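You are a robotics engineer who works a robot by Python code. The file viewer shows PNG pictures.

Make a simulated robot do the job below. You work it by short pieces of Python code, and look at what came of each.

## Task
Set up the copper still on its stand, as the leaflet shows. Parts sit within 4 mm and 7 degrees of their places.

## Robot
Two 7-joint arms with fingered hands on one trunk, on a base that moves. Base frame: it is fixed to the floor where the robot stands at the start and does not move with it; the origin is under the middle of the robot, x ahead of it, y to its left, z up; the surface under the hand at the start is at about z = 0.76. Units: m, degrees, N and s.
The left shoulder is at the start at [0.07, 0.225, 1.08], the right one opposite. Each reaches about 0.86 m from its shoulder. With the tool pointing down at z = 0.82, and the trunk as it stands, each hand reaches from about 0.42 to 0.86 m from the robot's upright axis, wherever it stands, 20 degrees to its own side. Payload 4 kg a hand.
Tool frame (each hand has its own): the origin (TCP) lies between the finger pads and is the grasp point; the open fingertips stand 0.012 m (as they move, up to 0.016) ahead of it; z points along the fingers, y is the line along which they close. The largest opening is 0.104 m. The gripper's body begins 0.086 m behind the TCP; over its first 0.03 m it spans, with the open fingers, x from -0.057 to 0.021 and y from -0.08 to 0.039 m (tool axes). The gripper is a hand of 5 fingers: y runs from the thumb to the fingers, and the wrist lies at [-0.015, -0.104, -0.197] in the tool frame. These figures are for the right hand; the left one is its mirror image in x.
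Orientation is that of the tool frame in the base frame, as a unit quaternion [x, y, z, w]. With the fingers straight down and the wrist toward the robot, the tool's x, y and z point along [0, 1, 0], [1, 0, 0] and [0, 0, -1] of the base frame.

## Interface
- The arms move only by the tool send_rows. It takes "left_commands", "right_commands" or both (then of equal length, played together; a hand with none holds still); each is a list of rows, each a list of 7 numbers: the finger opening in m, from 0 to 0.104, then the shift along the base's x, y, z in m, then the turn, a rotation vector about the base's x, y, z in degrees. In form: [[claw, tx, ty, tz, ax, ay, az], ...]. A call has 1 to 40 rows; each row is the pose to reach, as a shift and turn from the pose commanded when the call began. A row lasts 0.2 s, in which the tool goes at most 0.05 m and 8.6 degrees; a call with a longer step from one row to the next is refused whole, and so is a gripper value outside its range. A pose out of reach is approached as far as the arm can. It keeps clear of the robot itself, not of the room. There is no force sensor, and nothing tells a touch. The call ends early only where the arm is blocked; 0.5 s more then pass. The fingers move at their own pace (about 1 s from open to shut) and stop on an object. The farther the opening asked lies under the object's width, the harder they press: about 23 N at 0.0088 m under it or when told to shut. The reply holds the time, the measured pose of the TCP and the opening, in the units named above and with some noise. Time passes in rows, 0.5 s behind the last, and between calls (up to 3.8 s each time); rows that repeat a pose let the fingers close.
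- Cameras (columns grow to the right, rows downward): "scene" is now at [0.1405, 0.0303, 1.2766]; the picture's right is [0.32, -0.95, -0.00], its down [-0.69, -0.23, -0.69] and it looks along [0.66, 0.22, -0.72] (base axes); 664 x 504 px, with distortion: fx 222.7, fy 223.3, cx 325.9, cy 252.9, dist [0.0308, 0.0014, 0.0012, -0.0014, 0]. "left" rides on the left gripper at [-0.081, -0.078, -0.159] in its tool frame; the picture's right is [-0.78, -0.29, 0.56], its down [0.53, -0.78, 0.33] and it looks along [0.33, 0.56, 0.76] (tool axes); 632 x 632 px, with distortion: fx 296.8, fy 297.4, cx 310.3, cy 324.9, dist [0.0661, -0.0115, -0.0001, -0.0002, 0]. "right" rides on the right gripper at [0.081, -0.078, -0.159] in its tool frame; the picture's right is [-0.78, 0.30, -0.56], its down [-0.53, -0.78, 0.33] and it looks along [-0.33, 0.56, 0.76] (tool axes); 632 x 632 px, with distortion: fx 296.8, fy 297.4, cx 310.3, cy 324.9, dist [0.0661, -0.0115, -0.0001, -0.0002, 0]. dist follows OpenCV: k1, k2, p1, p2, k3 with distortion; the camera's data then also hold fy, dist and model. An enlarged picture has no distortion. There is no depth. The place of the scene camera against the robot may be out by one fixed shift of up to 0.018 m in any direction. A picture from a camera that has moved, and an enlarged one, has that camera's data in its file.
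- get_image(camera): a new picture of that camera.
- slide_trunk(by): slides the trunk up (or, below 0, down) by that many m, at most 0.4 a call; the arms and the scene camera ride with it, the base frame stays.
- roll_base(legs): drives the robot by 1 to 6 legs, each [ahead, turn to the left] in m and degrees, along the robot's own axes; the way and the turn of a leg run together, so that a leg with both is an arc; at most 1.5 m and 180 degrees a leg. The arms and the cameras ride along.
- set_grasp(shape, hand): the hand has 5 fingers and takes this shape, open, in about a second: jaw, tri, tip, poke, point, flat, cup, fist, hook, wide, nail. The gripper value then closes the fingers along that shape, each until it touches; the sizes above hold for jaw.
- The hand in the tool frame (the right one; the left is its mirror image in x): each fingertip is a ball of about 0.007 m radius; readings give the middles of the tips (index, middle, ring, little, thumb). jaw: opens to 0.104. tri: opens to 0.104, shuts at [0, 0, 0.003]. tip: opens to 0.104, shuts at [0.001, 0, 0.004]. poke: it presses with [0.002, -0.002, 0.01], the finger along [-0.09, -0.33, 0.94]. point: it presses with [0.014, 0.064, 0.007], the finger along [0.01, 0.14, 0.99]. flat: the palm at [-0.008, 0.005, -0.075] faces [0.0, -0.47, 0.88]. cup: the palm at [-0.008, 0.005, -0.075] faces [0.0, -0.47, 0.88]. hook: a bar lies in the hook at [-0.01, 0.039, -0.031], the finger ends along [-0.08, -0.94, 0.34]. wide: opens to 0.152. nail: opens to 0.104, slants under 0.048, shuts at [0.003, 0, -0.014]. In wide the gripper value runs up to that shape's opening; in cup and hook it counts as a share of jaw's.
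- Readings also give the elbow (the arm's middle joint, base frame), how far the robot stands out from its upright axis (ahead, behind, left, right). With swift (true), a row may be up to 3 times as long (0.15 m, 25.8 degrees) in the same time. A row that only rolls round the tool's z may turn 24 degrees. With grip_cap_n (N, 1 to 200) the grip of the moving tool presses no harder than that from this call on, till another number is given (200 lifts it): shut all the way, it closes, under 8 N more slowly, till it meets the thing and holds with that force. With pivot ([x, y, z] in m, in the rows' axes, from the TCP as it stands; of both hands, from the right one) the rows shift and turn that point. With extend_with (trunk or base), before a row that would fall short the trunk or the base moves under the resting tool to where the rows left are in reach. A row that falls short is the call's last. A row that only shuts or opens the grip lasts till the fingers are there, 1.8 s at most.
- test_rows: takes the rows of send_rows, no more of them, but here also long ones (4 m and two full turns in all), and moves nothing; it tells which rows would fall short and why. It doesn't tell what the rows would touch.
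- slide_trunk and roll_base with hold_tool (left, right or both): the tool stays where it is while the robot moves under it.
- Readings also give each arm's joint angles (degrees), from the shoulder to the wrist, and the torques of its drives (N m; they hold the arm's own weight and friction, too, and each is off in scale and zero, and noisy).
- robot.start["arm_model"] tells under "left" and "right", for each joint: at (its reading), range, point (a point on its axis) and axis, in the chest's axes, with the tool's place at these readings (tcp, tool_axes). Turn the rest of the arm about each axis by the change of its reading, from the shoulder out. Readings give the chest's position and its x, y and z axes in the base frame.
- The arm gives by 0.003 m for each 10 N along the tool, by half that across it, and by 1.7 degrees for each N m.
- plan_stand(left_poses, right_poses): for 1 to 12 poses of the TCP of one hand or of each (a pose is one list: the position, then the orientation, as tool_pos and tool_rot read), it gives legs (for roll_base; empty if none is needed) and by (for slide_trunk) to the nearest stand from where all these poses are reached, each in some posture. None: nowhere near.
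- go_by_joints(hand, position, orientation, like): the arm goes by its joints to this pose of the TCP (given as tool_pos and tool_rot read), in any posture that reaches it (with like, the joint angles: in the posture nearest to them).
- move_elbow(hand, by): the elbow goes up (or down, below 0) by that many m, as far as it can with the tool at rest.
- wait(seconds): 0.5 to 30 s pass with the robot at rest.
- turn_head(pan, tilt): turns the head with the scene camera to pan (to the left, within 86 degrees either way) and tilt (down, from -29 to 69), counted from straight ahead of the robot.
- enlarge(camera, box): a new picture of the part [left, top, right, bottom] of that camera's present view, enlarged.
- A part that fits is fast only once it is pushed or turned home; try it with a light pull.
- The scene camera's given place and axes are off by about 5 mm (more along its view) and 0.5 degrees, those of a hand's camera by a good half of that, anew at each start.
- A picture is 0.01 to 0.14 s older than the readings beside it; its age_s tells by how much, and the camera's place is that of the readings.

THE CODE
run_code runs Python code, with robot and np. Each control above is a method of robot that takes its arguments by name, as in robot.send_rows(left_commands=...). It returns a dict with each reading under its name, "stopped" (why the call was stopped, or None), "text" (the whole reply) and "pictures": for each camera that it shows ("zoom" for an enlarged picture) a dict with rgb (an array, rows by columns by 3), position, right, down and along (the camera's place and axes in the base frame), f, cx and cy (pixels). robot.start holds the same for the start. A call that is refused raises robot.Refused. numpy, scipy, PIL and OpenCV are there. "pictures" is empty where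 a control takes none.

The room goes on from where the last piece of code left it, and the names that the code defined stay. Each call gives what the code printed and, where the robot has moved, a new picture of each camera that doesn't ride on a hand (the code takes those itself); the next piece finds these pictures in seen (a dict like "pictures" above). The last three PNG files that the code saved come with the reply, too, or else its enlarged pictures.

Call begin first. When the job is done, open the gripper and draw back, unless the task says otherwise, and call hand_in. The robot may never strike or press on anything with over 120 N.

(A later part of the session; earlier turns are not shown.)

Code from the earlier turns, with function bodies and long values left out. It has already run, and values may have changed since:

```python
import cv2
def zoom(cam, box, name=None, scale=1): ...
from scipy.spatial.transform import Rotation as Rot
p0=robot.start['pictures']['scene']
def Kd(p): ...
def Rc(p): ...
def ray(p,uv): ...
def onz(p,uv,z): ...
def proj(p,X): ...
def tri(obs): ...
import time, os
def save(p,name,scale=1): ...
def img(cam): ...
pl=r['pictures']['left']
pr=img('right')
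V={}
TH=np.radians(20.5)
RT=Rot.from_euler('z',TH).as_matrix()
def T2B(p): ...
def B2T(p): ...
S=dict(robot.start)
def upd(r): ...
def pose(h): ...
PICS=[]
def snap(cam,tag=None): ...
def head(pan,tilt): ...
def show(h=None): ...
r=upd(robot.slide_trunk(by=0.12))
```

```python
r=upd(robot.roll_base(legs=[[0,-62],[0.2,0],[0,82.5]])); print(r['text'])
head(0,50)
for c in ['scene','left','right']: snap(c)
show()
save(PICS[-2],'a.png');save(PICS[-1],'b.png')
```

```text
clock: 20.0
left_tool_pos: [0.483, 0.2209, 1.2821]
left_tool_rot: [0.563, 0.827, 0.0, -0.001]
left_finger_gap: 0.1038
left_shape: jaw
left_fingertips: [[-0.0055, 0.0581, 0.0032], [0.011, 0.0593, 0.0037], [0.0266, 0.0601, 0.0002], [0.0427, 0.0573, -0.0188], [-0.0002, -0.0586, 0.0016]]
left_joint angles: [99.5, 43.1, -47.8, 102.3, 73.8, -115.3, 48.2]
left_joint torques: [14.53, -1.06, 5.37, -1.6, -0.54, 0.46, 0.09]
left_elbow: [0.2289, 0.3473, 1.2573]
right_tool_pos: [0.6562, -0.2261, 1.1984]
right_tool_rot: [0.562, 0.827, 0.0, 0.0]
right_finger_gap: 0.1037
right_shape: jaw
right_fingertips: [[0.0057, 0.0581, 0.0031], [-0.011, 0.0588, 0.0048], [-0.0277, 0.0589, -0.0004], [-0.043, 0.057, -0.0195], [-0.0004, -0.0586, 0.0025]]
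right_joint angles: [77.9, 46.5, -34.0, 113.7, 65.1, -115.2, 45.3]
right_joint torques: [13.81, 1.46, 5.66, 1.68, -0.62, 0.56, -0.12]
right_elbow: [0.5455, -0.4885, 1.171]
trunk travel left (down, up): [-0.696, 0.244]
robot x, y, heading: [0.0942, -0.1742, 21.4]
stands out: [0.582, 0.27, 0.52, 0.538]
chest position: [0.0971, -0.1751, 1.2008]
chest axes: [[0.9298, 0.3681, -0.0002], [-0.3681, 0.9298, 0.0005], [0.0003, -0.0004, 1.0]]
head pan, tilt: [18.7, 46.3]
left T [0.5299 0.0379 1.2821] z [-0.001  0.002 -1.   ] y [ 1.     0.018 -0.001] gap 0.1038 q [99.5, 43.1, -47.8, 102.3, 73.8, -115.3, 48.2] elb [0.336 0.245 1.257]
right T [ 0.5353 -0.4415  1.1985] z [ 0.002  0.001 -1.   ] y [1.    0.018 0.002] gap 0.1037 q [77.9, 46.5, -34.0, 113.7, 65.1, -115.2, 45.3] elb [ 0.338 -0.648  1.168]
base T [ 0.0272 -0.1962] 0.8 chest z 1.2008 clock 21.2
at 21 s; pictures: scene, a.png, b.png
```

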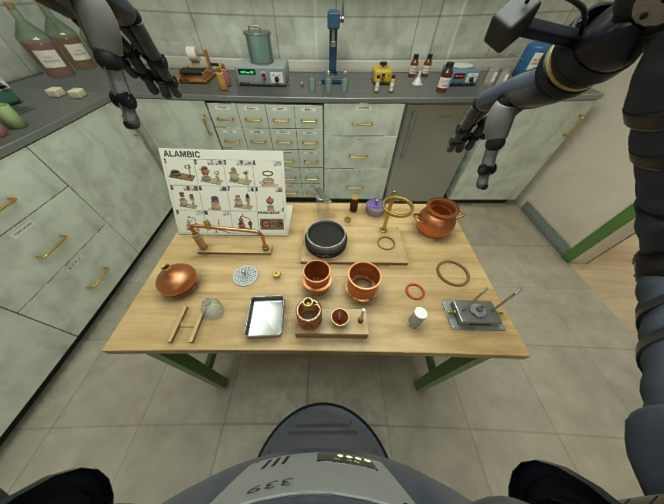

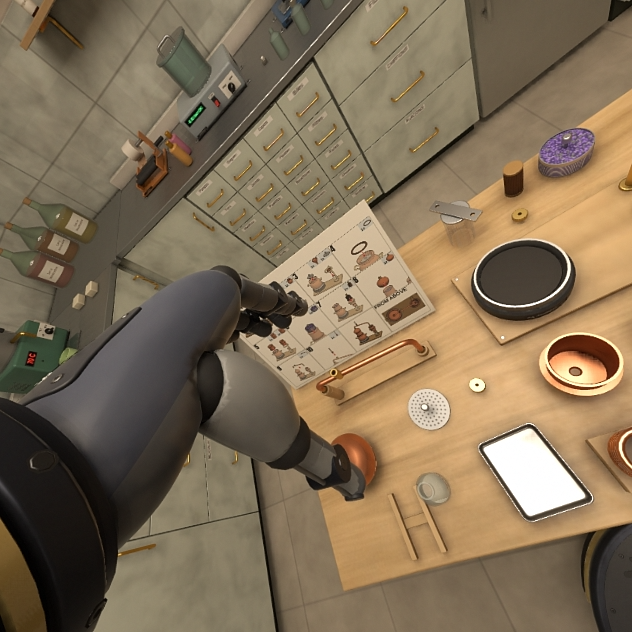

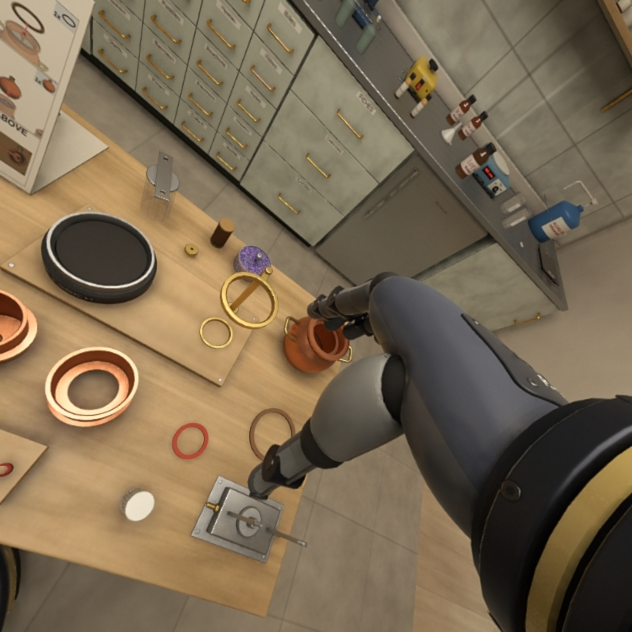

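```python
AM=robot.start['arm_model']
R0=np.array([[0,1,0],[1,0,0],[0,0,-1.]]).T
def ori(yaw=0,pitch=0,roll=0):
    # table frame; pitch>0 fingers point ahead; roll>0 fingers point to the left
    return Rot.from_euler('z',yaw,degrees=True).as_matrix()@Rot.from_euler('y',-pitch,degrees=True).as_matrix()@Rot.from_euler('x',roll,degrees=True).as_matrix()@R0
def rv(v): return Rot.from_rotvec(v).as_matrix()
def fk_chest(h,q):
    m=AM[h]; R=np.eye(3); t=np.zeros(3); pts=[]; axs=[]
    for i in range(7):
        a=np.array(m['axis'][i]);a=a/np.linalg.norm(a); p=np.array(m['point'][i])
        pts.append(R@p+t); axs.append(R@a)
        Ri=cv2.Rodrigues(a*np.radians(q[i]-m['at'][i]))[0]
        t=t+R@(p-Ri@p); R=R@Ri
    return R@np.array(m['tcp'])+t, R@np.array(m['tool_axes']).T, np.array(pts), np.array(axs)
def chestT():
    return B2T(S['chest position']), RT.T@np.array(S['chest axes']).T
def fk(h,q,ch=None):
    c,Rch=ch or chestT(); p,R,pts,axs=fk_chest(h,q)
    return c+Rch@p, Rch@R, pts@Rch.T+c
def poseT(h):
    p,R=pose(h); return B2T(p),RT.T@R
for h in ['left','right']:
    p,R,pts=fk(h,S[h+'_joint angles']); pm,Rm=poseT(h); print(p-pm, np.degrees(Rot.from_matrix(R@Rm.T).as_rotvec())); print(pts)
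def mkch(u,v,hd,z): return np.array([u,v,z]), Rot.from_euler('z',hd,degrees=True).as_matrix()
def ik(h,p,R,q0=None,ch=None,iters=150):
    c,Rch=ch or chestT(); pc=Rch.T@(np.array(p)-c); Rc_=Rch.T@R
    rng=np.array(AM[h]['range'],float); q=np.array(S[h+'_joint angles'] if q0 is None else q0,float)
    mid=rng.mean(1); hw=(rng[:,1]-rng[:,0])/2
    for it in range(iters):
        pp,RR,pts,axs=fk_chest(h,q)
        e=np.r_[pc-pp,0.25*cv2.Rodrigues(Rc_@RR.T)[0].ravel()]
        J=np.vstack([np.cross(axs,pp-pts).T,0.25*axs.T])
        w=np.ones(7)
        for k in range(2):
            Jw=J*w; Ji=(Jw.T@np.linalg.inv(Jw@Jw.T+1e-4*np.eye(6)))*w[:,None]
            dq=Ji@e
            w=np.where(((q>=rng[:,1]-1.01)&(dq>0))|((q<=rng[:,0]+1.01)&(dq<0)),0,w)
        x=(q-mid)/hw; g=-0.15*x**5
        if it<iters-30: dq+=(np.eye(7)-Ji@J)@g
        dq*=min(1,0.3/(np.abs(dq).max()+1e-9))
        q=np.clip(q+np.degrees(dq),rng[:,0]+1,rng[:,1]-1)
        if np.abs(dq).max()<2e-4: break
    pp,RR,pts,axs=fk_chest(h,q)
    return q,np.linalg.norm(pc-pp),np.degrees(np.linalg.norm(cv2.Rodrigues(Rc_@RR.T)[0]))
GAP={'left':0.104,'right':0.104}
def mkrows(h,wps,step=0.025,astep=6,gap=None,start=None):
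    # wps: list of (p,R[,gap]) in table frame -> list of absolute (gap,p,R)
    p,R=start or poseT(h); g=GAP[h]; out=[]
    for w in wps:
        p1=np.array(w[0],float) if w[0] is not None else p; R1=w[1] if w[1] is not None else R; g1=w[2] if len(w)>2 else (g if gap is None else gap)
        r=Rot.from_matrix(R1@R.T).as_rotvec()
        n=max(1,int(np.ceil(max(np.linalg.norm(p1-p)/step,np.degrees(np.linalg.norm(r))/astep))))
        for i in range(1,n+1): out.append((g1,p+(p1-p)*i/n,rv(r*i/n)@R))
        p,R,g=p1,R1,g1
    return out
def torel(rows,p,R):
    return [[float(g)]+[float(x) for x in T2B(pp-p)]+[float(x) for x in T2B(np.degrees(Rot.from_matrix(RR@R.T).as_rotvec()))] for g,pp,RR in rows]
def test(h,wps,start=None):
    p,R=poseT(h); rows=mkrows(h,wps,step=0.1,astep=20)
    r=robot.test_rows(**{h+'_commands':torel(rows,p,R)[:40]}); return r['text']
def go(h,wps,step=0.025,astep=6,gap=None,quiet=False,**kw):
    p,R=poseT(h); rows=mkrows(h,wps,step,astep,gap)
    ok=True
    for i in range(0,len(rows),40):
        ch=rows[i:i+40]
        r=upd(robot.send_rows(**{h+'_commands':torel(ch,p,R)},**kw)); GAP[h]=ch[-1][0]
        p,R=ch[-1][1],ch[-1][2]
        pm,Rm=poseT(h); e=np.linalg.norm(pm-p); ea=np.degrees(Rot.from_matrix(Rm@R.T).magnitude())
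        if r.get('stopped') or e>0.006 or ea>2.5:
            print('!! off by',pm-p,round(ea,1)); print(r['text'][-600:]); ok=False; break
    if not quiet: show(h)
    return ok
def rel(h,d=(0,0,0),rot=(0,0,0),n=None,gap=None,step=0.01,quiet=False,**kw):
    d=np.array(d,float); rot=np.array(rot,float)
    n=n or max(1,int(np.ceil(max(np.linalg.norm(d)/step,np.linalg.norm(rot)/4))))
    g=GAP[h] if gap is None else gap
    rows=[[g]+list(T2B(d)*i/n)+list(T2B(rot)*i/n) for i in range(1,n+1)]
    r=upd(robot.send_rows(**{h+'_commands':[[float(x) for x in w] for w in rows]},**kw)); GAP[h]=g
    if not quiet: show(h)
    return r
print(test('right',[([0.6,-0.4,1.1],ori(20,10))]))
print(test('right',[([0.55,-0.3,1.08],ori(60,0))]))
print(test('right',[([0.55,-0.3,1.08],ori(-50,0))]))
```

```text
[ 0.0007  0.0008 -0.0004] [-0.0632  0.0001  0.1281]
[[ 0.0966 -0.0412  1.2009]
 [ 0.0953  0.0287  1.2009]
 [ 0.1654  0.0977  1.2128]
 [ 0.3368  0.2478  1.2555]
 [ 0.3759  0.1927  1.3308]
 [ 0.4262  0.0515  1.4791]
 [ 0.4592  0.0523  1.4352]]
[ 0.0014  0.001  -0.0008] [-0.1071  0.1192  0.1   ]
[[ 0.1022 -0.3512  1.2009]
 [ 0.1035 -0.4212  1.2009]
 [ 0.1714 -0.4917  1.1866]
 [ 0.3412 -0.6485  1.1678]
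 [ 0.3821 -0.5941  1.2427]
 [ 0.4327 -0.4574  1.3949]
 [ 0.4657 -0.4568  1.351 ]]
every row is in reach
right fingertips at the last pose, as now bent (base frame): [[0.743, -0.122, 1.106], [0.755, -0.134, 1.106], [0.765, -0.147, 1.11], [0.771, -0.162, 1.128], [0.659, -0.202, 1.087]]
every row is in reach
right fingertips at the last pose, as now bent (base frame): [[0.625, -0.03, 1.076], [0.642, -0.032, 1.075], [0.658, -0.034, 1.079], [0.673, -0.039, 1.098], [0.611, -0.146, 1.078]]
every row is in reach
right fingertips at the last pose, as now bent (base frame): [[0.675, -0.111, 1.076], [0.667, -0.126, 1.075], [0.659, -0.141, 1.079], [0.65, -0.153, 1.098], [0.57, -0.059, 1.078]]
at 21 s; pictures: scene
```

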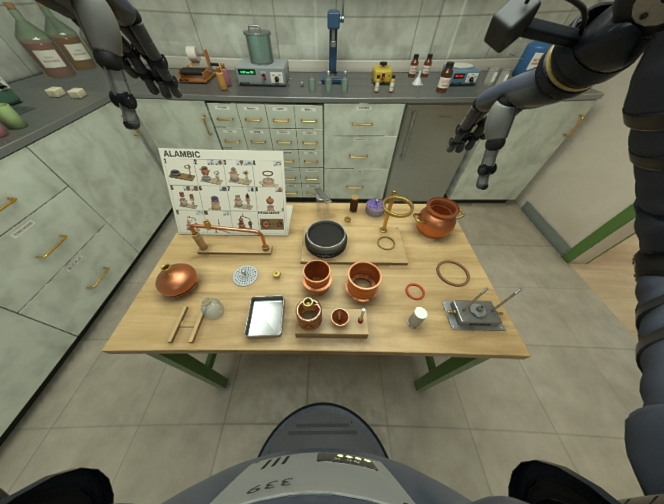

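```python
s=PICS[-3]
for n,a,b in [('post top',(446,167),(394.5,191)),('leaflet TL',(189,130),(159,149)),('leaflet TR',(323,131),(283,150)),('rod',(612,259),(521,289)),('thermo',(440.5,286.5),(362,310)),('coil',(382,277),(309,301))]:
    X,e=tri([(p0,a),(s,b)]); print(n,B2T(X),e)
```

```text
post top [ 0.7947 -0.4096  0.9613] [array([-0.2, -0.3]), array([0.2, 0.3])]
leaflet TL [0.9163 0.3754 1.0298] [array([0.3, 0.3]), array([-0.3, -0.3])]
leaflet TR [ 0.9317 -0.037   1.0248] [array([-0.4, -0.7]), array([0.5, 0.7])]
rod [ 0.4878 -0.7029  0.8736] [array([-0.6, -0.5]), array([0.3, 0.5])]
thermo [ 0.4216 -0.2826  0.869 ] [array([-0., -0.]), array([0., 0.])]
coil [ 0.4293 -0.1501  0.8977] [array([0. , 0.1]), array([-0. , -0.1])]
at 21 s; pictures: none, as the robot has not moved
```

```python
def tiles(p,n=2):
    H,W=p['rgb'].shape[:2]; out=[]
    for i in range(n):
        for j in range(n):
            z=dict(zoom(p['cam'],[W*j/n,H*i/n,W*(j+1)/n,H*(i+1)/n])); out.append(z)
    p['tiles']=out; return p
t0=time.time()
for c in ['scene','left','right']: tiles(snap(c))
print(time.time()-t0)
ims=[]
for pos,o in [([0.55,-0.42,1.06],(0,0,0)),([0.6,-0.36,1.06],(45,0,0)),([0.62,-0.33,1.06],(80,0,0)),([0.58,-0.45,1.05],(30,30,10))]:
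    if not go('right',[(pos,ori(*o))],step=0.03): break
    p=tiles(snap('right')); ims.append(p['rgb'])
def mosaic(ims,name,cols=2,scale=1):
    H=max(i.shape[0] for i in ims);W=max(i.shape[1] for i in ims); rows=(len(ims)+cols-1)//cols
    M=np.zeros((H*rows,W*cols,3),np.uint8)
    for k,i in enumerate(ims): M[(k//cols)*H:(k//cols)*H+i.shape[0],(k%cols)*W:(k%cols)*W+i.shape[1]]=i
    save(M,name,scale)
mosaic(ims,'a.png')
```

```text
16.84270167350769
right T [ 0.5502 -0.4228  1.0563] z [-0.002 -0.004 -1.   ] y [ 1.     0.002 -0.002] gap 0.1037 q [67.1, 55.3, -51.7, 121.5, 56.3, -93.3, 54.8] elb [ 0.297 -0.679  1.135]
base T [ 0.0272 -0.1962] 0.9 chest z 1.2017 clock 22.7
right T [ 0.5997 -0.3569  1.0627] z [-0.006  0.002 -1.   ] y [ 0.707  0.707 -0.003] gap 0.1037 q [69.2, 45.1, -50.5, 100.8, 76.8, -79.3, 3.8] elb [ 0.337 -0.642  1.126]
base T [ 0.0272 -0.1962] 0.9 chest z 1.2014 clock 24.6
right T [ 0.6216 -0.3307  1.0592] z [ 0.003  0.003 -1.   ] y [0.179 0.984 0.004] gap 0.1037 q [72.4, 34.1, -49.8, 79.7, 92.7, -87.0, -38.4] elb [ 0.379 -0.589  1.132]
base T [ 0.0272 -0.1962] 0.9 chest z 1.2014 clock 26.4
right T [ 0.5785 -0.45    1.0521] z [ 0.343  0.398 -0.851] y [0.744 0.438 0.505] gap 0.1037 q [31.3, 74.9, -29.9, 114.8, 90.2, -30.2, -2.7] elb [ 0.17  -0.738  1.13 ]
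base T [ 0.0272 -0.1962] 0.9 chest z 1.2013 clock 28.9
at 29 s; pictures: scene, a.png
```

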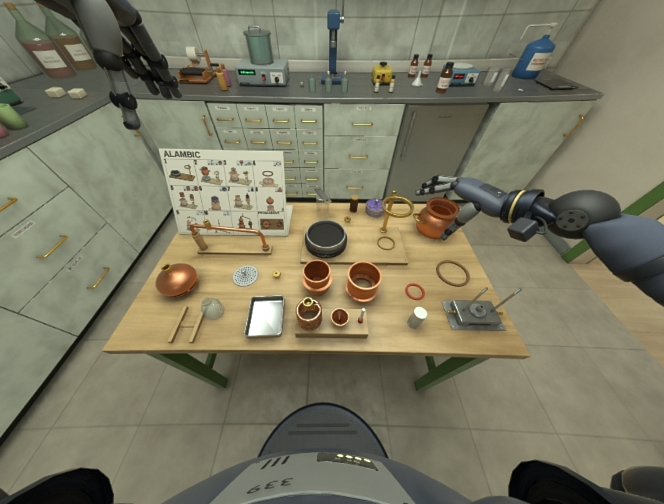

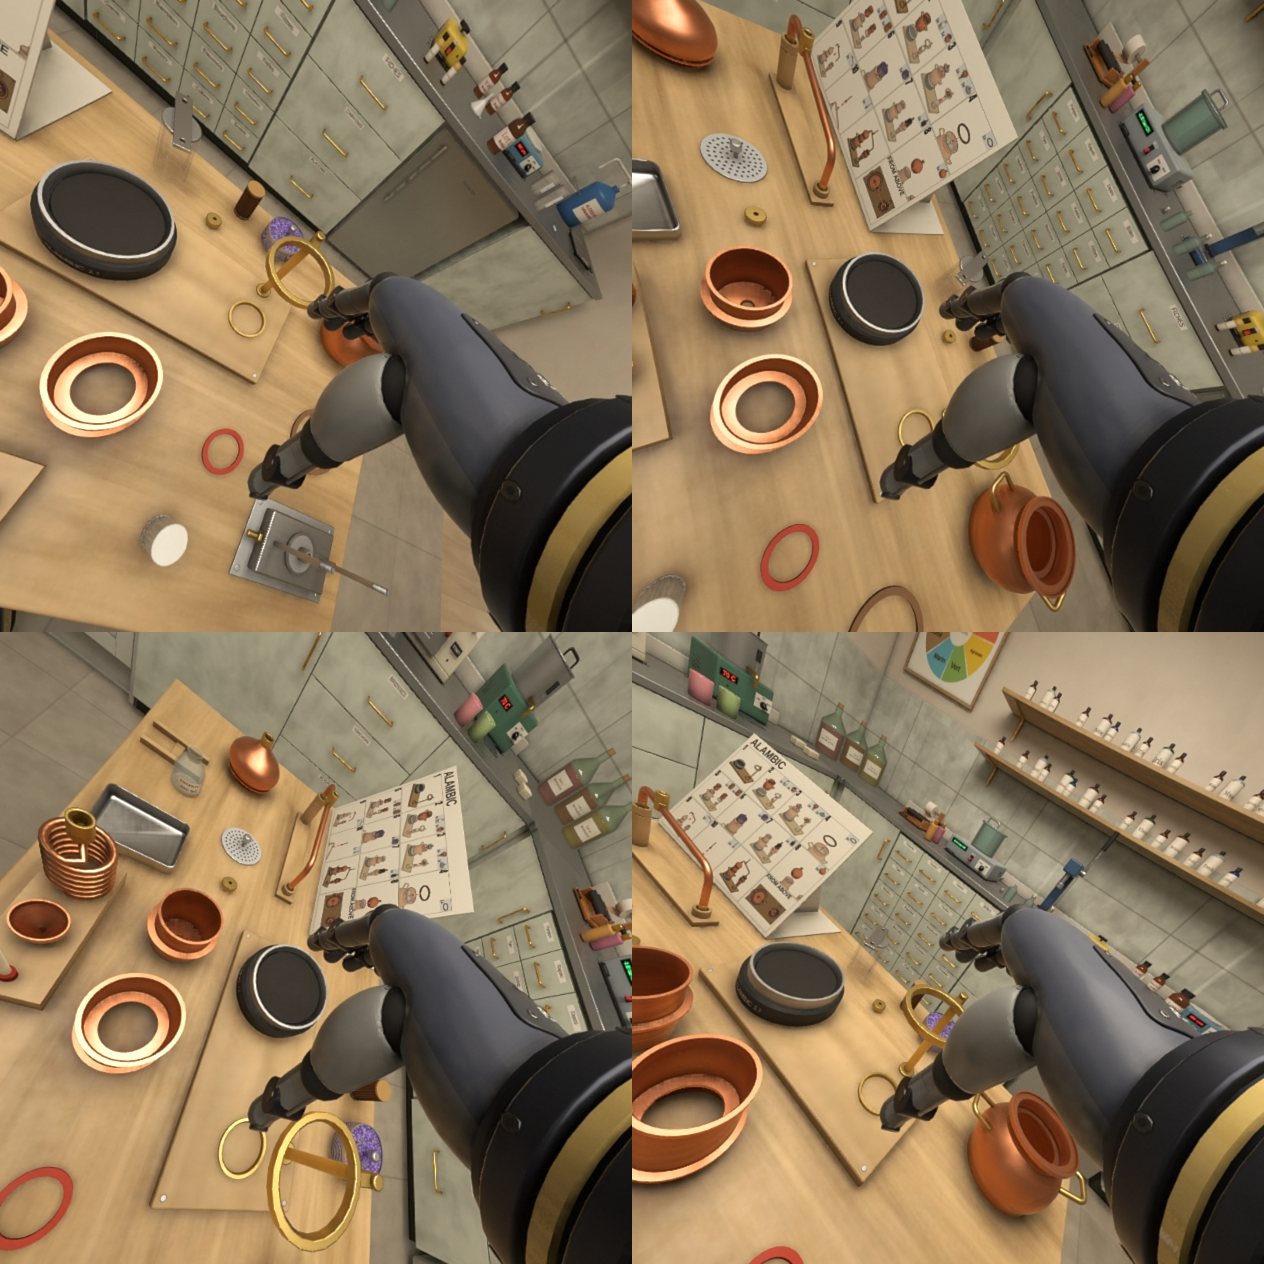

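```python
ims=[]
for pos,o in [([0.5,-0.3,1.02],(30,0,0)),([0.5,-0.27,1.02],(0,0,0)),([0.68,-0.52,1.06],(-25,0,0)),([0.72,-0.6,1.06],(10,0,0))]:
    if not go('right',[(pos,ori(*o))],step=0.03): break
    p=tiles(snap('right')); ims.append(p['rgb'])
mosaic(ims,'a.png')
go('right',[([0.5,-0.58,1.15],ori(10,15,0))],step=0.03)
ims=[]
for pos,o in [([0.52,0.12,1.06],(0,0,0)),([0.55,0.02,1.06],(-45,0,0)),([0.6,-0.08,1.06],(-80,0,0)),([0.55,0.2,1.06],(25,0,0))]:
    if not go('left',[(pos,ori(*o))],step=0.03): break
    p=tiles(snap('left')); ims.append(p['rgb'])
mosaic(ims,'b.png')
```

```text
right T [ 0.4994 -0.2989  1.0193] z [-0.003 -0.003 -1.   ] y [ 0.869  0.494 -0.004] gap 0.1037 q [58.3, 42.4, -50.3, 127.5, 55.1, -89.5, 40.1] elb [ 0.331 -0.631  1.081]
base T [ 0.0272 -0.1962] 0.9 chest z 1.2021 clock 30.5
right T [ 0.5018 -0.2694  1.0194] z [-0.002  0.006 -1.   ] y [ 1.    -0.002 -0.002] gap 0.1037 q [66.8, 30.8, -62.3, 126.2, 42.8, -108.6, 75.6] elb [ 0.375 -0.573  1.096]
base T [ 0.0272 -0.1962] 0.9 chest z 1.2007 clock 31.8
right T [ 0.6799 -0.5204  1.0617] z [-0.001 -0.003 -1.   ] y [ 0.908 -0.419  0.   ] gap 0.1037 q [74.9, 47.8, -57.0, 89.0, 46.6, -91.5, 55.3] elb [ 0.335 -0.651  1.149]
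base T [ 0.0272 -0.1962] 0.9 chest z 1.1999 clock 34.6
right T [ 0.7197 -0.6018  1.0594] z [ 0.007  0.001 -1.   ] y [0.985 0.172 0.007] gap 0.1037 q [75.9, 50.6, -52.3, 65.4, 70.3, -72.5, -0.7] elb [ 0.324 -0.662  1.157]
base T [ 0.0272 -0.1962] 0.8 chest z 1.2018 clock 36.3
right T [ 0.4994 -0.5808  1.149 ] z [ 0.243  0.039 -0.969] y [0.955 0.165 0.246] gap 0.1037 q [62.2, 98.4, -41.7, 123.4, 86.5, -56.7, 23.1] elb [ 0.082 -0.75   1.23 ]
base T [ 0.0272 -0.1962] 0.9 chest z 1.2018 clock 39.1
left T [0.5205 0.1175 1.0599] z [ 0.001  0.003 -1.   ] y [ 1.    -0.001  0.001] gap 0.1038 q [76.6, 73.6, -63.1, 122.6, 67.3, -78.4, 47.1] elb [0.196 0.341 1.182]
base T [ 0.0272 -0.1962] 0.9 chest z 1.1988 clock 41.1
left T [0.5478 0.0199 1.0606] z [-0.005 -0.005 -1.   ] y [ 0.707 -0.707  0.   ] gap 0.1038 q [77.8, 60.1, -63.7, 109.3, 88.6, -69.7, 2.0] elb [0.268 0.311 1.169]
base T [ 0.0272 -0.1962] 0.9 chest z 1.197 clock 43.2
left T [ 0.5982 -0.0774  1.0593] z [ 0.004 -0.    -1.   ] y [ 0.178 -0.984  0.001] gap 0.1038 q [79.8, 36.0, -63.4, 83.6, 100.5, -79.0, -35.5] elb [0.366 0.214 1.157]
base T [ 0.0272 -0.1962] 0.9 chest z 1.1971 clock 45.0
left T [0.552  0.2003 1.0599] z [-0.001 -0.004 -1.   ] y [ 0.907  0.422 -0.003] gap 0.1038 q [78.3, 72.8, -65.1, 112.4, 59.7, -85.7, 60.2] elb [0.204 0.34  1.18 ]
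base T [ 0.0272 -0.1962] 0.9 chest z 1.1973 clock 49.1
at 49 s; pictures: scene, a.png, b.png
```

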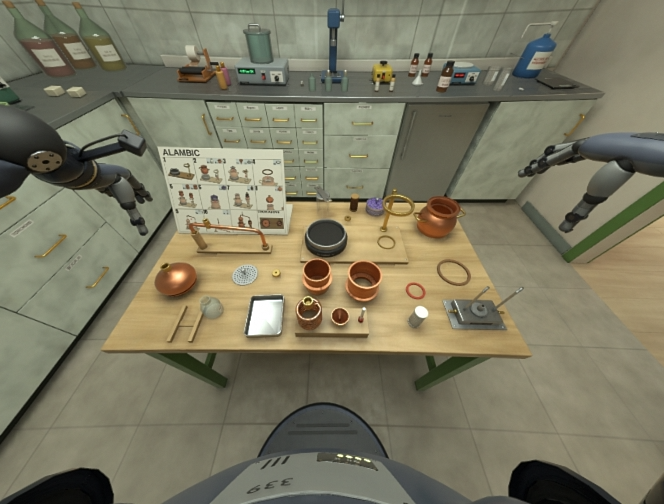

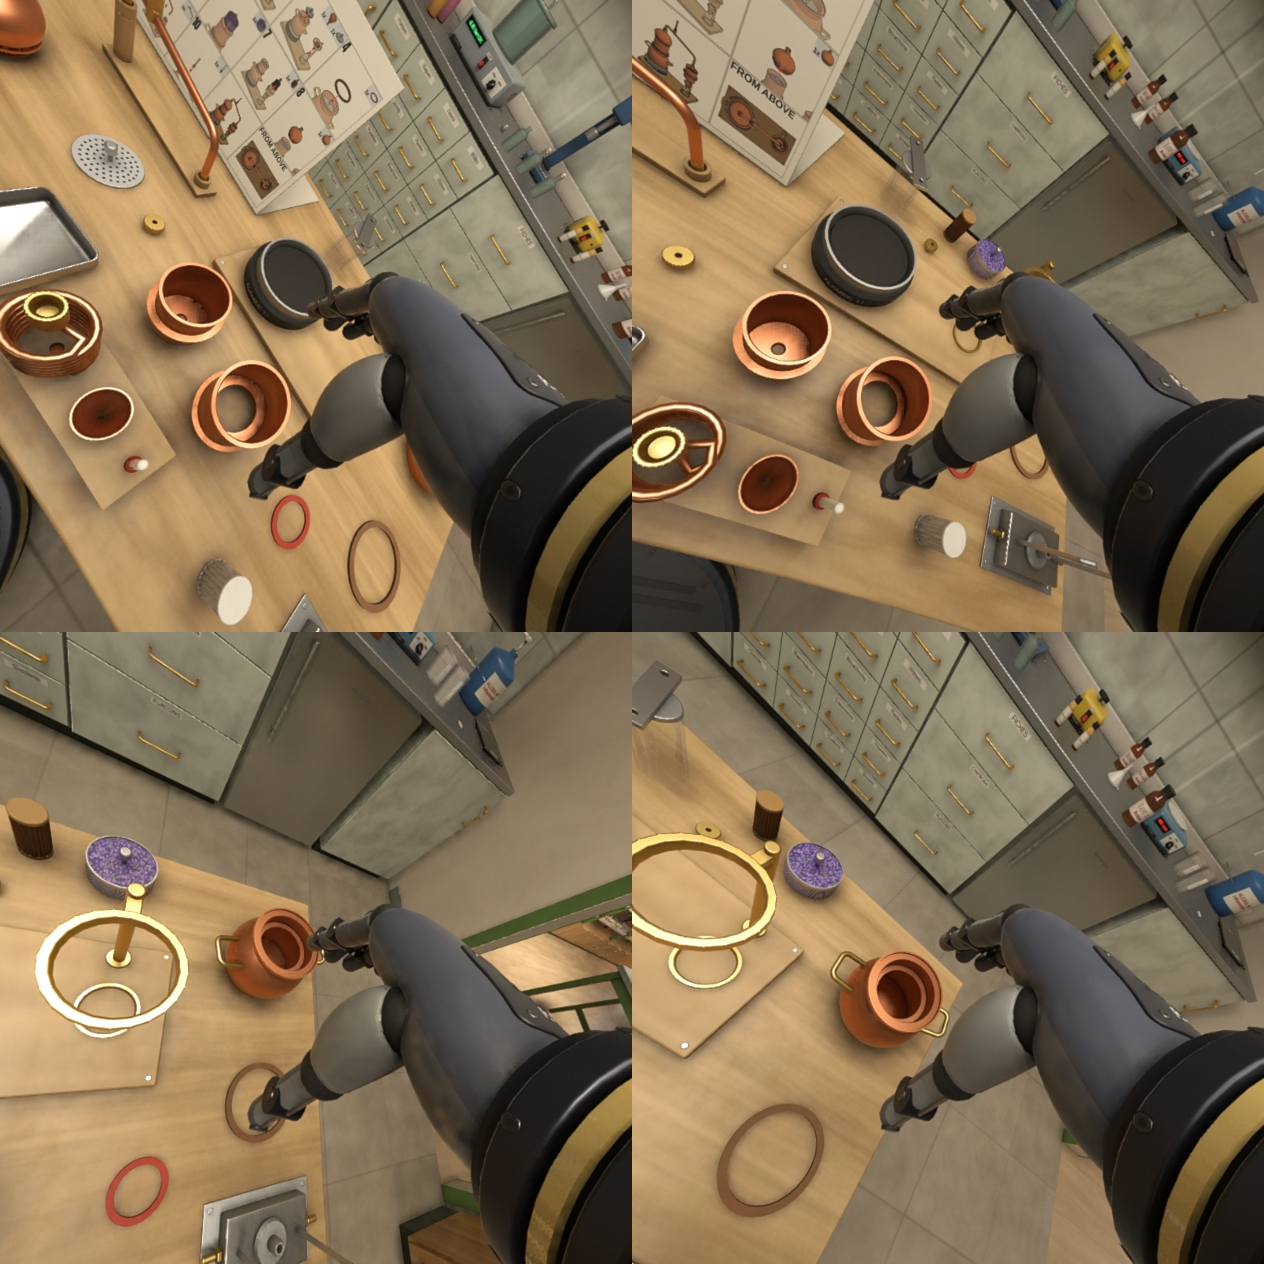

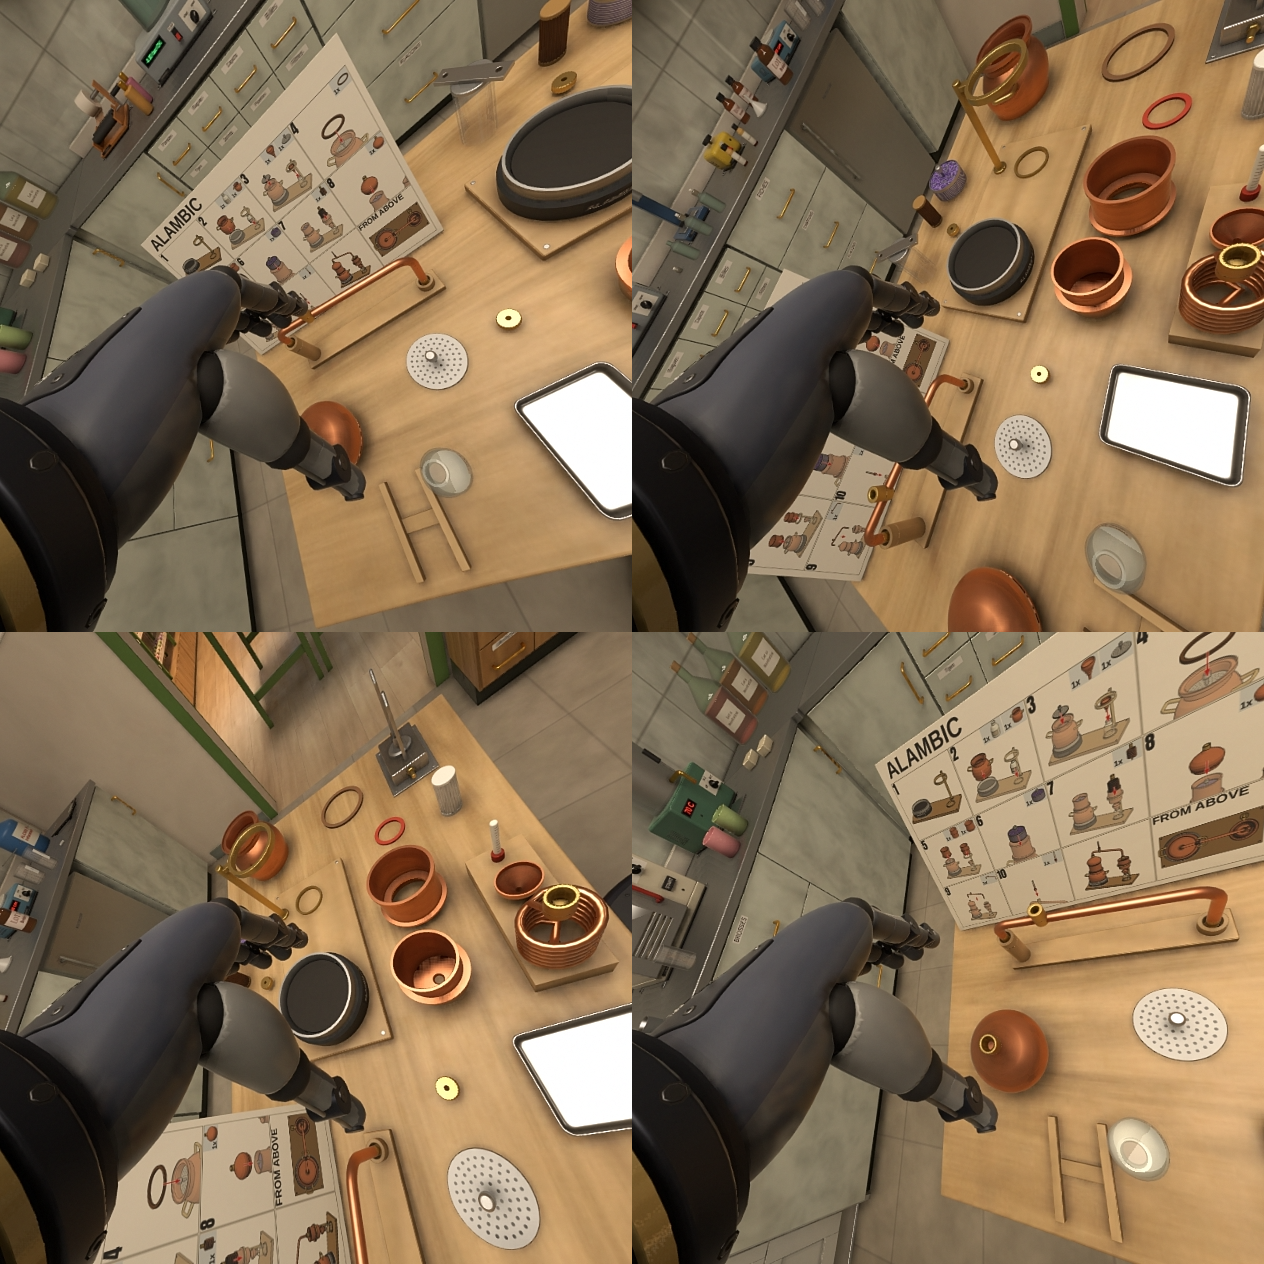

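```python
zoom('left',[440,160,632,280],'a.png',1.6)
zoom('left',[320,200,440,310],'b.png',1.6)
for pos,o in [([0.55,0.15,1.08],(-20,30,-10)),([0.52,0.25,1.05],(-30,0,20))]:
    if not go('left',[(pos,ori(*o))],step=0.03): break
    p=tiles(snap('left'))
go('left',[([0.48,0.2,1.15],ori(-10,15,0))],step=0.03)
for pt in [(0,50),(-35,35),(35,35),(0,25)]:
    head(*pt); tiles(snap('scene'),2)
head(0,45)
upd(robot.slide_trunk(by=-0.17)); tiles(snap('scene'),3)
show()
```

```text
left T [0.5522 0.1485 1.0794] z [ 0.406 -0.33  -0.852] y [ 0.812 -0.298  0.502] gap 0.1038 q [66.3, 91.9, -67.3, 115.4, 104.8, -21.9, -6.7] elb [0.098 0.356 1.202]
base T [ 0.0272 -0.1962] 0.9 chest z 1.1973 clock 51.5
left T [0.5191 0.2528 1.0508] z [ 0.174  0.292 -0.94 ] y [ 0.865 -0.502  0.004] gap 0.1038 q [68.5, 89.8, -60.4, 113.3, 80.1, -57.9, -11.2] elb [0.11  0.357 1.2  ]
base T [ 0.0272 -0.1962] 0.9 chest z 1.1973 clock 53.4
left T [0.4787 0.1992 1.1492] z [ 0.255 -0.041 -0.966] y [ 0.952 -0.163  0.258] gap 0.1038 q [76.8, 97.9, -53.9, 123.6, 88.1, -58.5, 20.1] elb [0.059 0.36  1.214]
base T [ 0.0272 -0.1962] 0.9 chest z 1.1952 clock 55.1
left T [0.479  0.1979 0.9787] z [ 0.254 -0.039 -0.966] y [ 0.953 -0.163  0.257] gap 0.1038 q [78.3, 97.7, -55.6, 123.6, 87.8, -58.5, 20.0] elb [0.063 0.359 1.046]
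right T [ 0.498  -0.5801  0.9804] z [ 0.243  0.039 -0.969] y [0.955 0.165 0.246] gap 0.1037 q [57.3, 98.9, -36.5, 123.0, 87.6, -56.6, 22.9] elb [ 0.087 -0.753  1.062]
base T [ 0.0272 -0.1962] 0.9 chest z 1.0274 clock 64.4
at 64 s; pictures: scene, a.png, b.png
```

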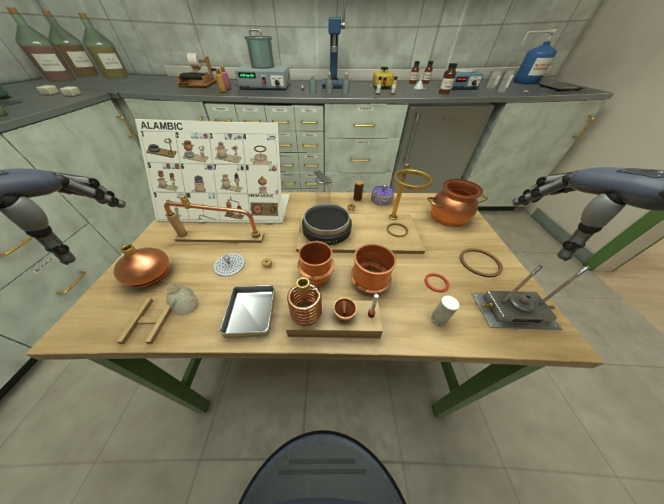

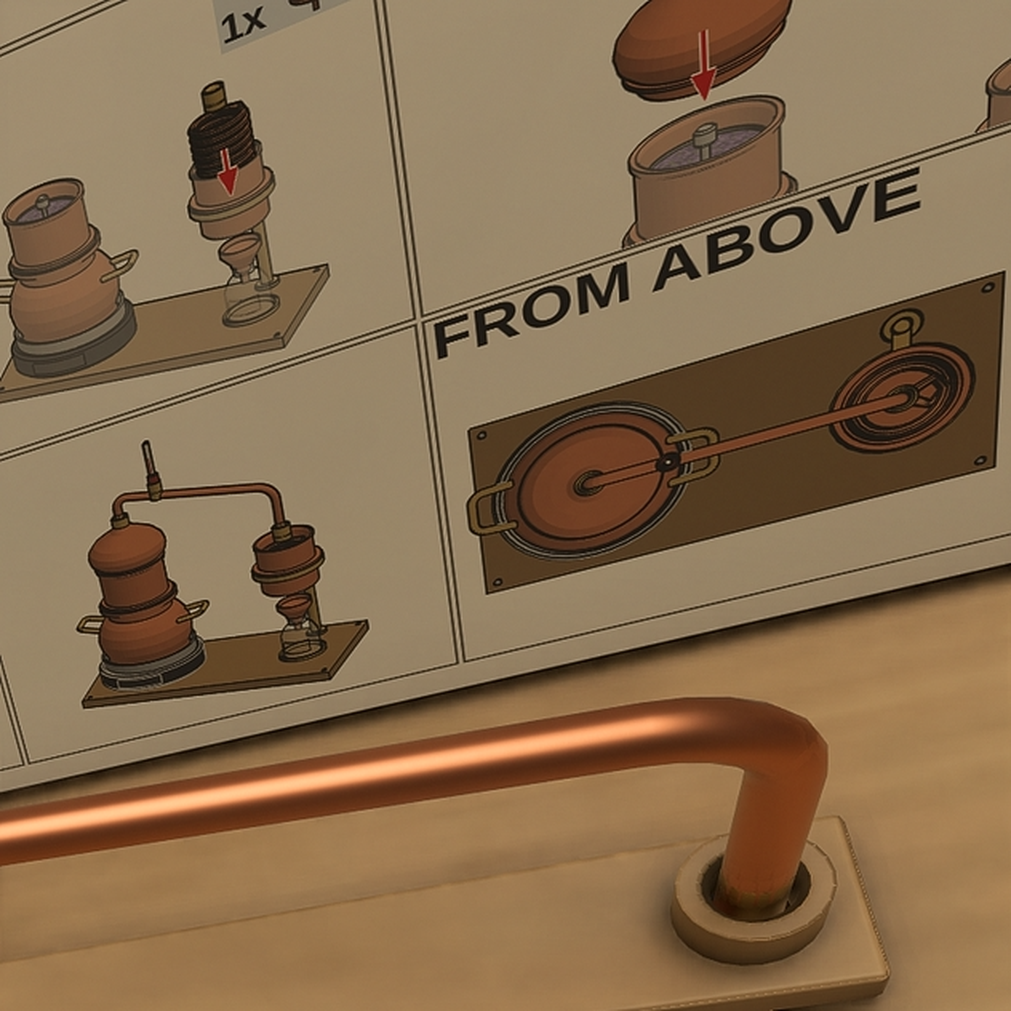

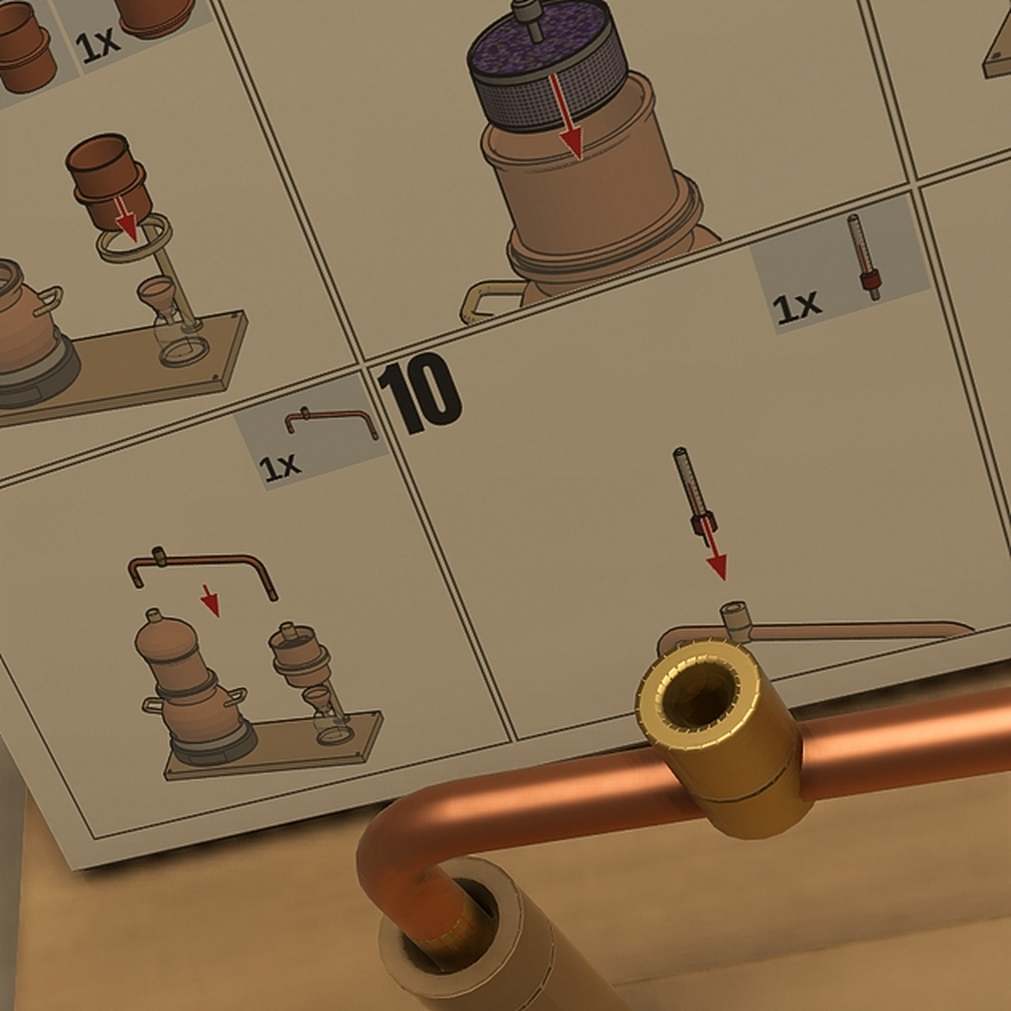

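```python
print(cv2.__version__)
try: sift=cv2.SIFT_create(nfeatures=1500,contrastThreshold=0.02,enable_precise_upscale=True)
except Exception as e: print(e); sift=cv2.SIFT_create(nfeatures=1500,contrastThreshold=0.02)
def norm_xy(p,uv):
    K,d=Kd(p); return cv2.undistortPoints(np.array(uv,float).reshape(-1,1,2),K,d).reshape(-1,2)
def feats1(t):
    g=cv2.cvtColor(t['rgb'],cv2.COLOR_RGB2GRAY)
    k,d=sift.detectAndCompute(g,None)
    if d is None: return np.zeros((0,2)),np.zeros((0,128),np.float32),np.zeros(0)
    d=np.sqrt(d/(d.sum(1,keepdims=True)+1e-9)).astype(np.float32)
    uv=np.array([x.pt for x in k]); sz=np.array([x.size for x in k])
    return norm_xy(t,uv),d,np.maximum(0.4,sz*0.08)/t['f']
def feats(p):
    if 'F' in p: return p['F']
    L=[feats1(t) for t in p.get('tiles',[p])]
    p['F']=[np.concatenate([l[i] for l in L]) for i in range(3)]; return p['F']
t0=time.time()
CAL=[p for p in PICS if 'tiles' in p or p['id']<7]
for p in CAL: feats(p)
print([(p['id'],p['cam'],len(p['F'][0])) for p in CAL],time.time()-t0)
# consistency of zoomed and whole pictures
bf=cv2.BFMatcher()
for p in [q for q in CAL if 'tiles' in q][:3]+CAL[-1:]:
    a=feats1(p); b=p['F']
    m=[x for x,y in bf.knnMatch(a[1],b[1],k=2) if x.distance<0.6*y.distance]
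    d=np.array([a[0][x.queryIdx]-b[0][x.trainIdx] for x in m])*p['f']
    d=d[np.abs(d).max(1)<2]; print(p['cam'],len(d),np.median(d,0),d.std(0), p['tiles'][0]['position']-p['position'])
```

```text
4.12.0
[(0, 'scene', 1500), (1, 'left', 1109), (2, 'right', 1236), (3, 'scene', 1500), (4, 'scene', 1392), (5, 'left', 1199), (6, 'right', 1349), (10, 'scene', 2347), (11, 'left', 2016), (12, 'right', 2131), (13, 'right', 1945), (14, 'right', 2764), (15, 'right', 2939), (16, 'right', 3240), (17, 'right', 2660), (18, 'right', 2474), (19, 'right', 1865), (20, 'right', 1931), (21, 'left', 1977), (22, 'left', 1790), (23, 'left', 1523), (24, 'left', 2039), (25, 'left', 2386), (26, 'left', 1825), (27, 'scene', 2230), (28, 'scene', 3666), (29, 'scene', 2444), (30, 'scene', 2596), (31, 'scene', 3397)] 33.30838179588318
scene 524 [-0.1888 -0.1251] [0.381  0.3104] [0. 0. 0.]
left 360 [-0.2346 -0.1795] [0.3986 0.4246] [0. 0. 0.]
right 304 [-0.2312 -0.1569] [0.4976 0.434 ] [0. 0. 0.]
scene 538 [-0.2522 -0.2207] [0.3756 0.3482] [0. 0. 0.]
at 64 s; pictures: none, as the robot has not moved
```

```python
def Kd(p):
    K=np.array([[p['f'],0,p['cx']-0.5],[0,p.get('fy',p['f']),p['cy']-0.5],[0,0,1.]])
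    d=np.array(p.get('dist',[0,0,0,0,0]),float)
    return K,d
for p in CAL:
    f=p['tiles'][0]['f'] if 'tiles' in p else p['f']
    p['F'][0]=p['F'][0]+0.5/f
# mask of the own hand in the hand pictures
HM=np.zeros((632,632),np.uint8)
cv2.fillPoly(HM,[np.array([(240,500),(245,455),(300,410),(295,300),(330,275),(400,262),(480,315),(565,390),(632,385),(632,632),(490,632),(460,520),(400,445),(330,480),(275,510)])],1)
HM=cv2.dilate(HM,np.ones((15,15),np.uint8))
def unmasked(p,xy):
    if p['cam']=='scene': return np.ones(len(xy),bool)
    K,d=Kd(p); uv=cv2.projectPoints(np.c_[xy,np.ones(len(xy))],np.zeros(3),np.zeros(3),K,d)[0].reshape(-1,2)
    u=np.clip(uv[:,0],0,631).astype(int); v=np.clip(uv[:,1],0,631).astype(int)
    if p['cam']=='left': u=np.clip(618-u,0,631)
    return HM[v,u]==0
for p in CAL:
    m=unmasked(p,p['F'][0]); p['F']=[x[m] for x in p['F']]
    p['C0']=B2T(p['position']); p['R0']=RT.T@Rc(p)
def rays(p,C=None,R=None):
    v=np.c_[p['F'][0],np.ones(len(p['F'][0]))]@(p['R0'] if R is None else R).T
    return v/np.linalg.norm(v,axis=1)[:,None]
def match(a,b,tol=0.035):
    Sm=a['F'][1]@b['F'][1].T
    j=Sm.argmax(1); i=np.arange(len(j)); s1=Sm[i,j]; back=Sm.argmax(0)
    Sm[i,j]=-1; s2=Sm.max(1)
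    d1=np.sqrt(np.maximum(2-2*s1,0)); d2=np.sqrt(np.maximum(2-2*s2,0))
    ok=(back[j]==i)&(d1<0.78*d2)
    i,j=i[ok],j[ok]
    va,vb=rays(a)[i],rays(b)[j]; bl=b['C0']-a['C0']
    if np.linalg.norm(bl)<0.12:
        ok=np.linalg.norm(va-vb,axis=1)<np.linalg.norm(bl)/0.3+tol
    else:
        n=np.cross(bl,va); n/=np.linalg.norm(n,axis=1)[:,None]
        ok=np.abs((n*vb).sum(1))<tol*1.5
        ok&=(np.cross(va,vb)*np.cross(bl,vb)).sum(1)>0
    return i[ok],j[ok]
t0=time.time(); MATCH={}
for x in range(len(CAL)):
    for y in range(x+1,len(CAL)):
        i,j=match(CAL[x],CAL[y])
        if len(i)>=8: MATCH[x,y]=(i,j)
print(time.time()-t0,len(MATCH))
cnt=np.zeros((len(CAL),len(CAL)),int)
for (x,y),(i,j) in MATCH.items(): cnt[x,y]=cnt[y,x]=len(i)
np.set_printoptions(linewidth=200)
print(cnt.sum(1))
```

```text
29.882300853729248 366
[2089 1620  702 2478 2608 1705  749 4675 2590 2196 2105 3190 1992 2923 3254 2635  759 1644 3159 1852 1723 2049 2362 2374 5123 2274 3186 4118 5080]
at 64 s; pictures: none, as the robot has not moved
```

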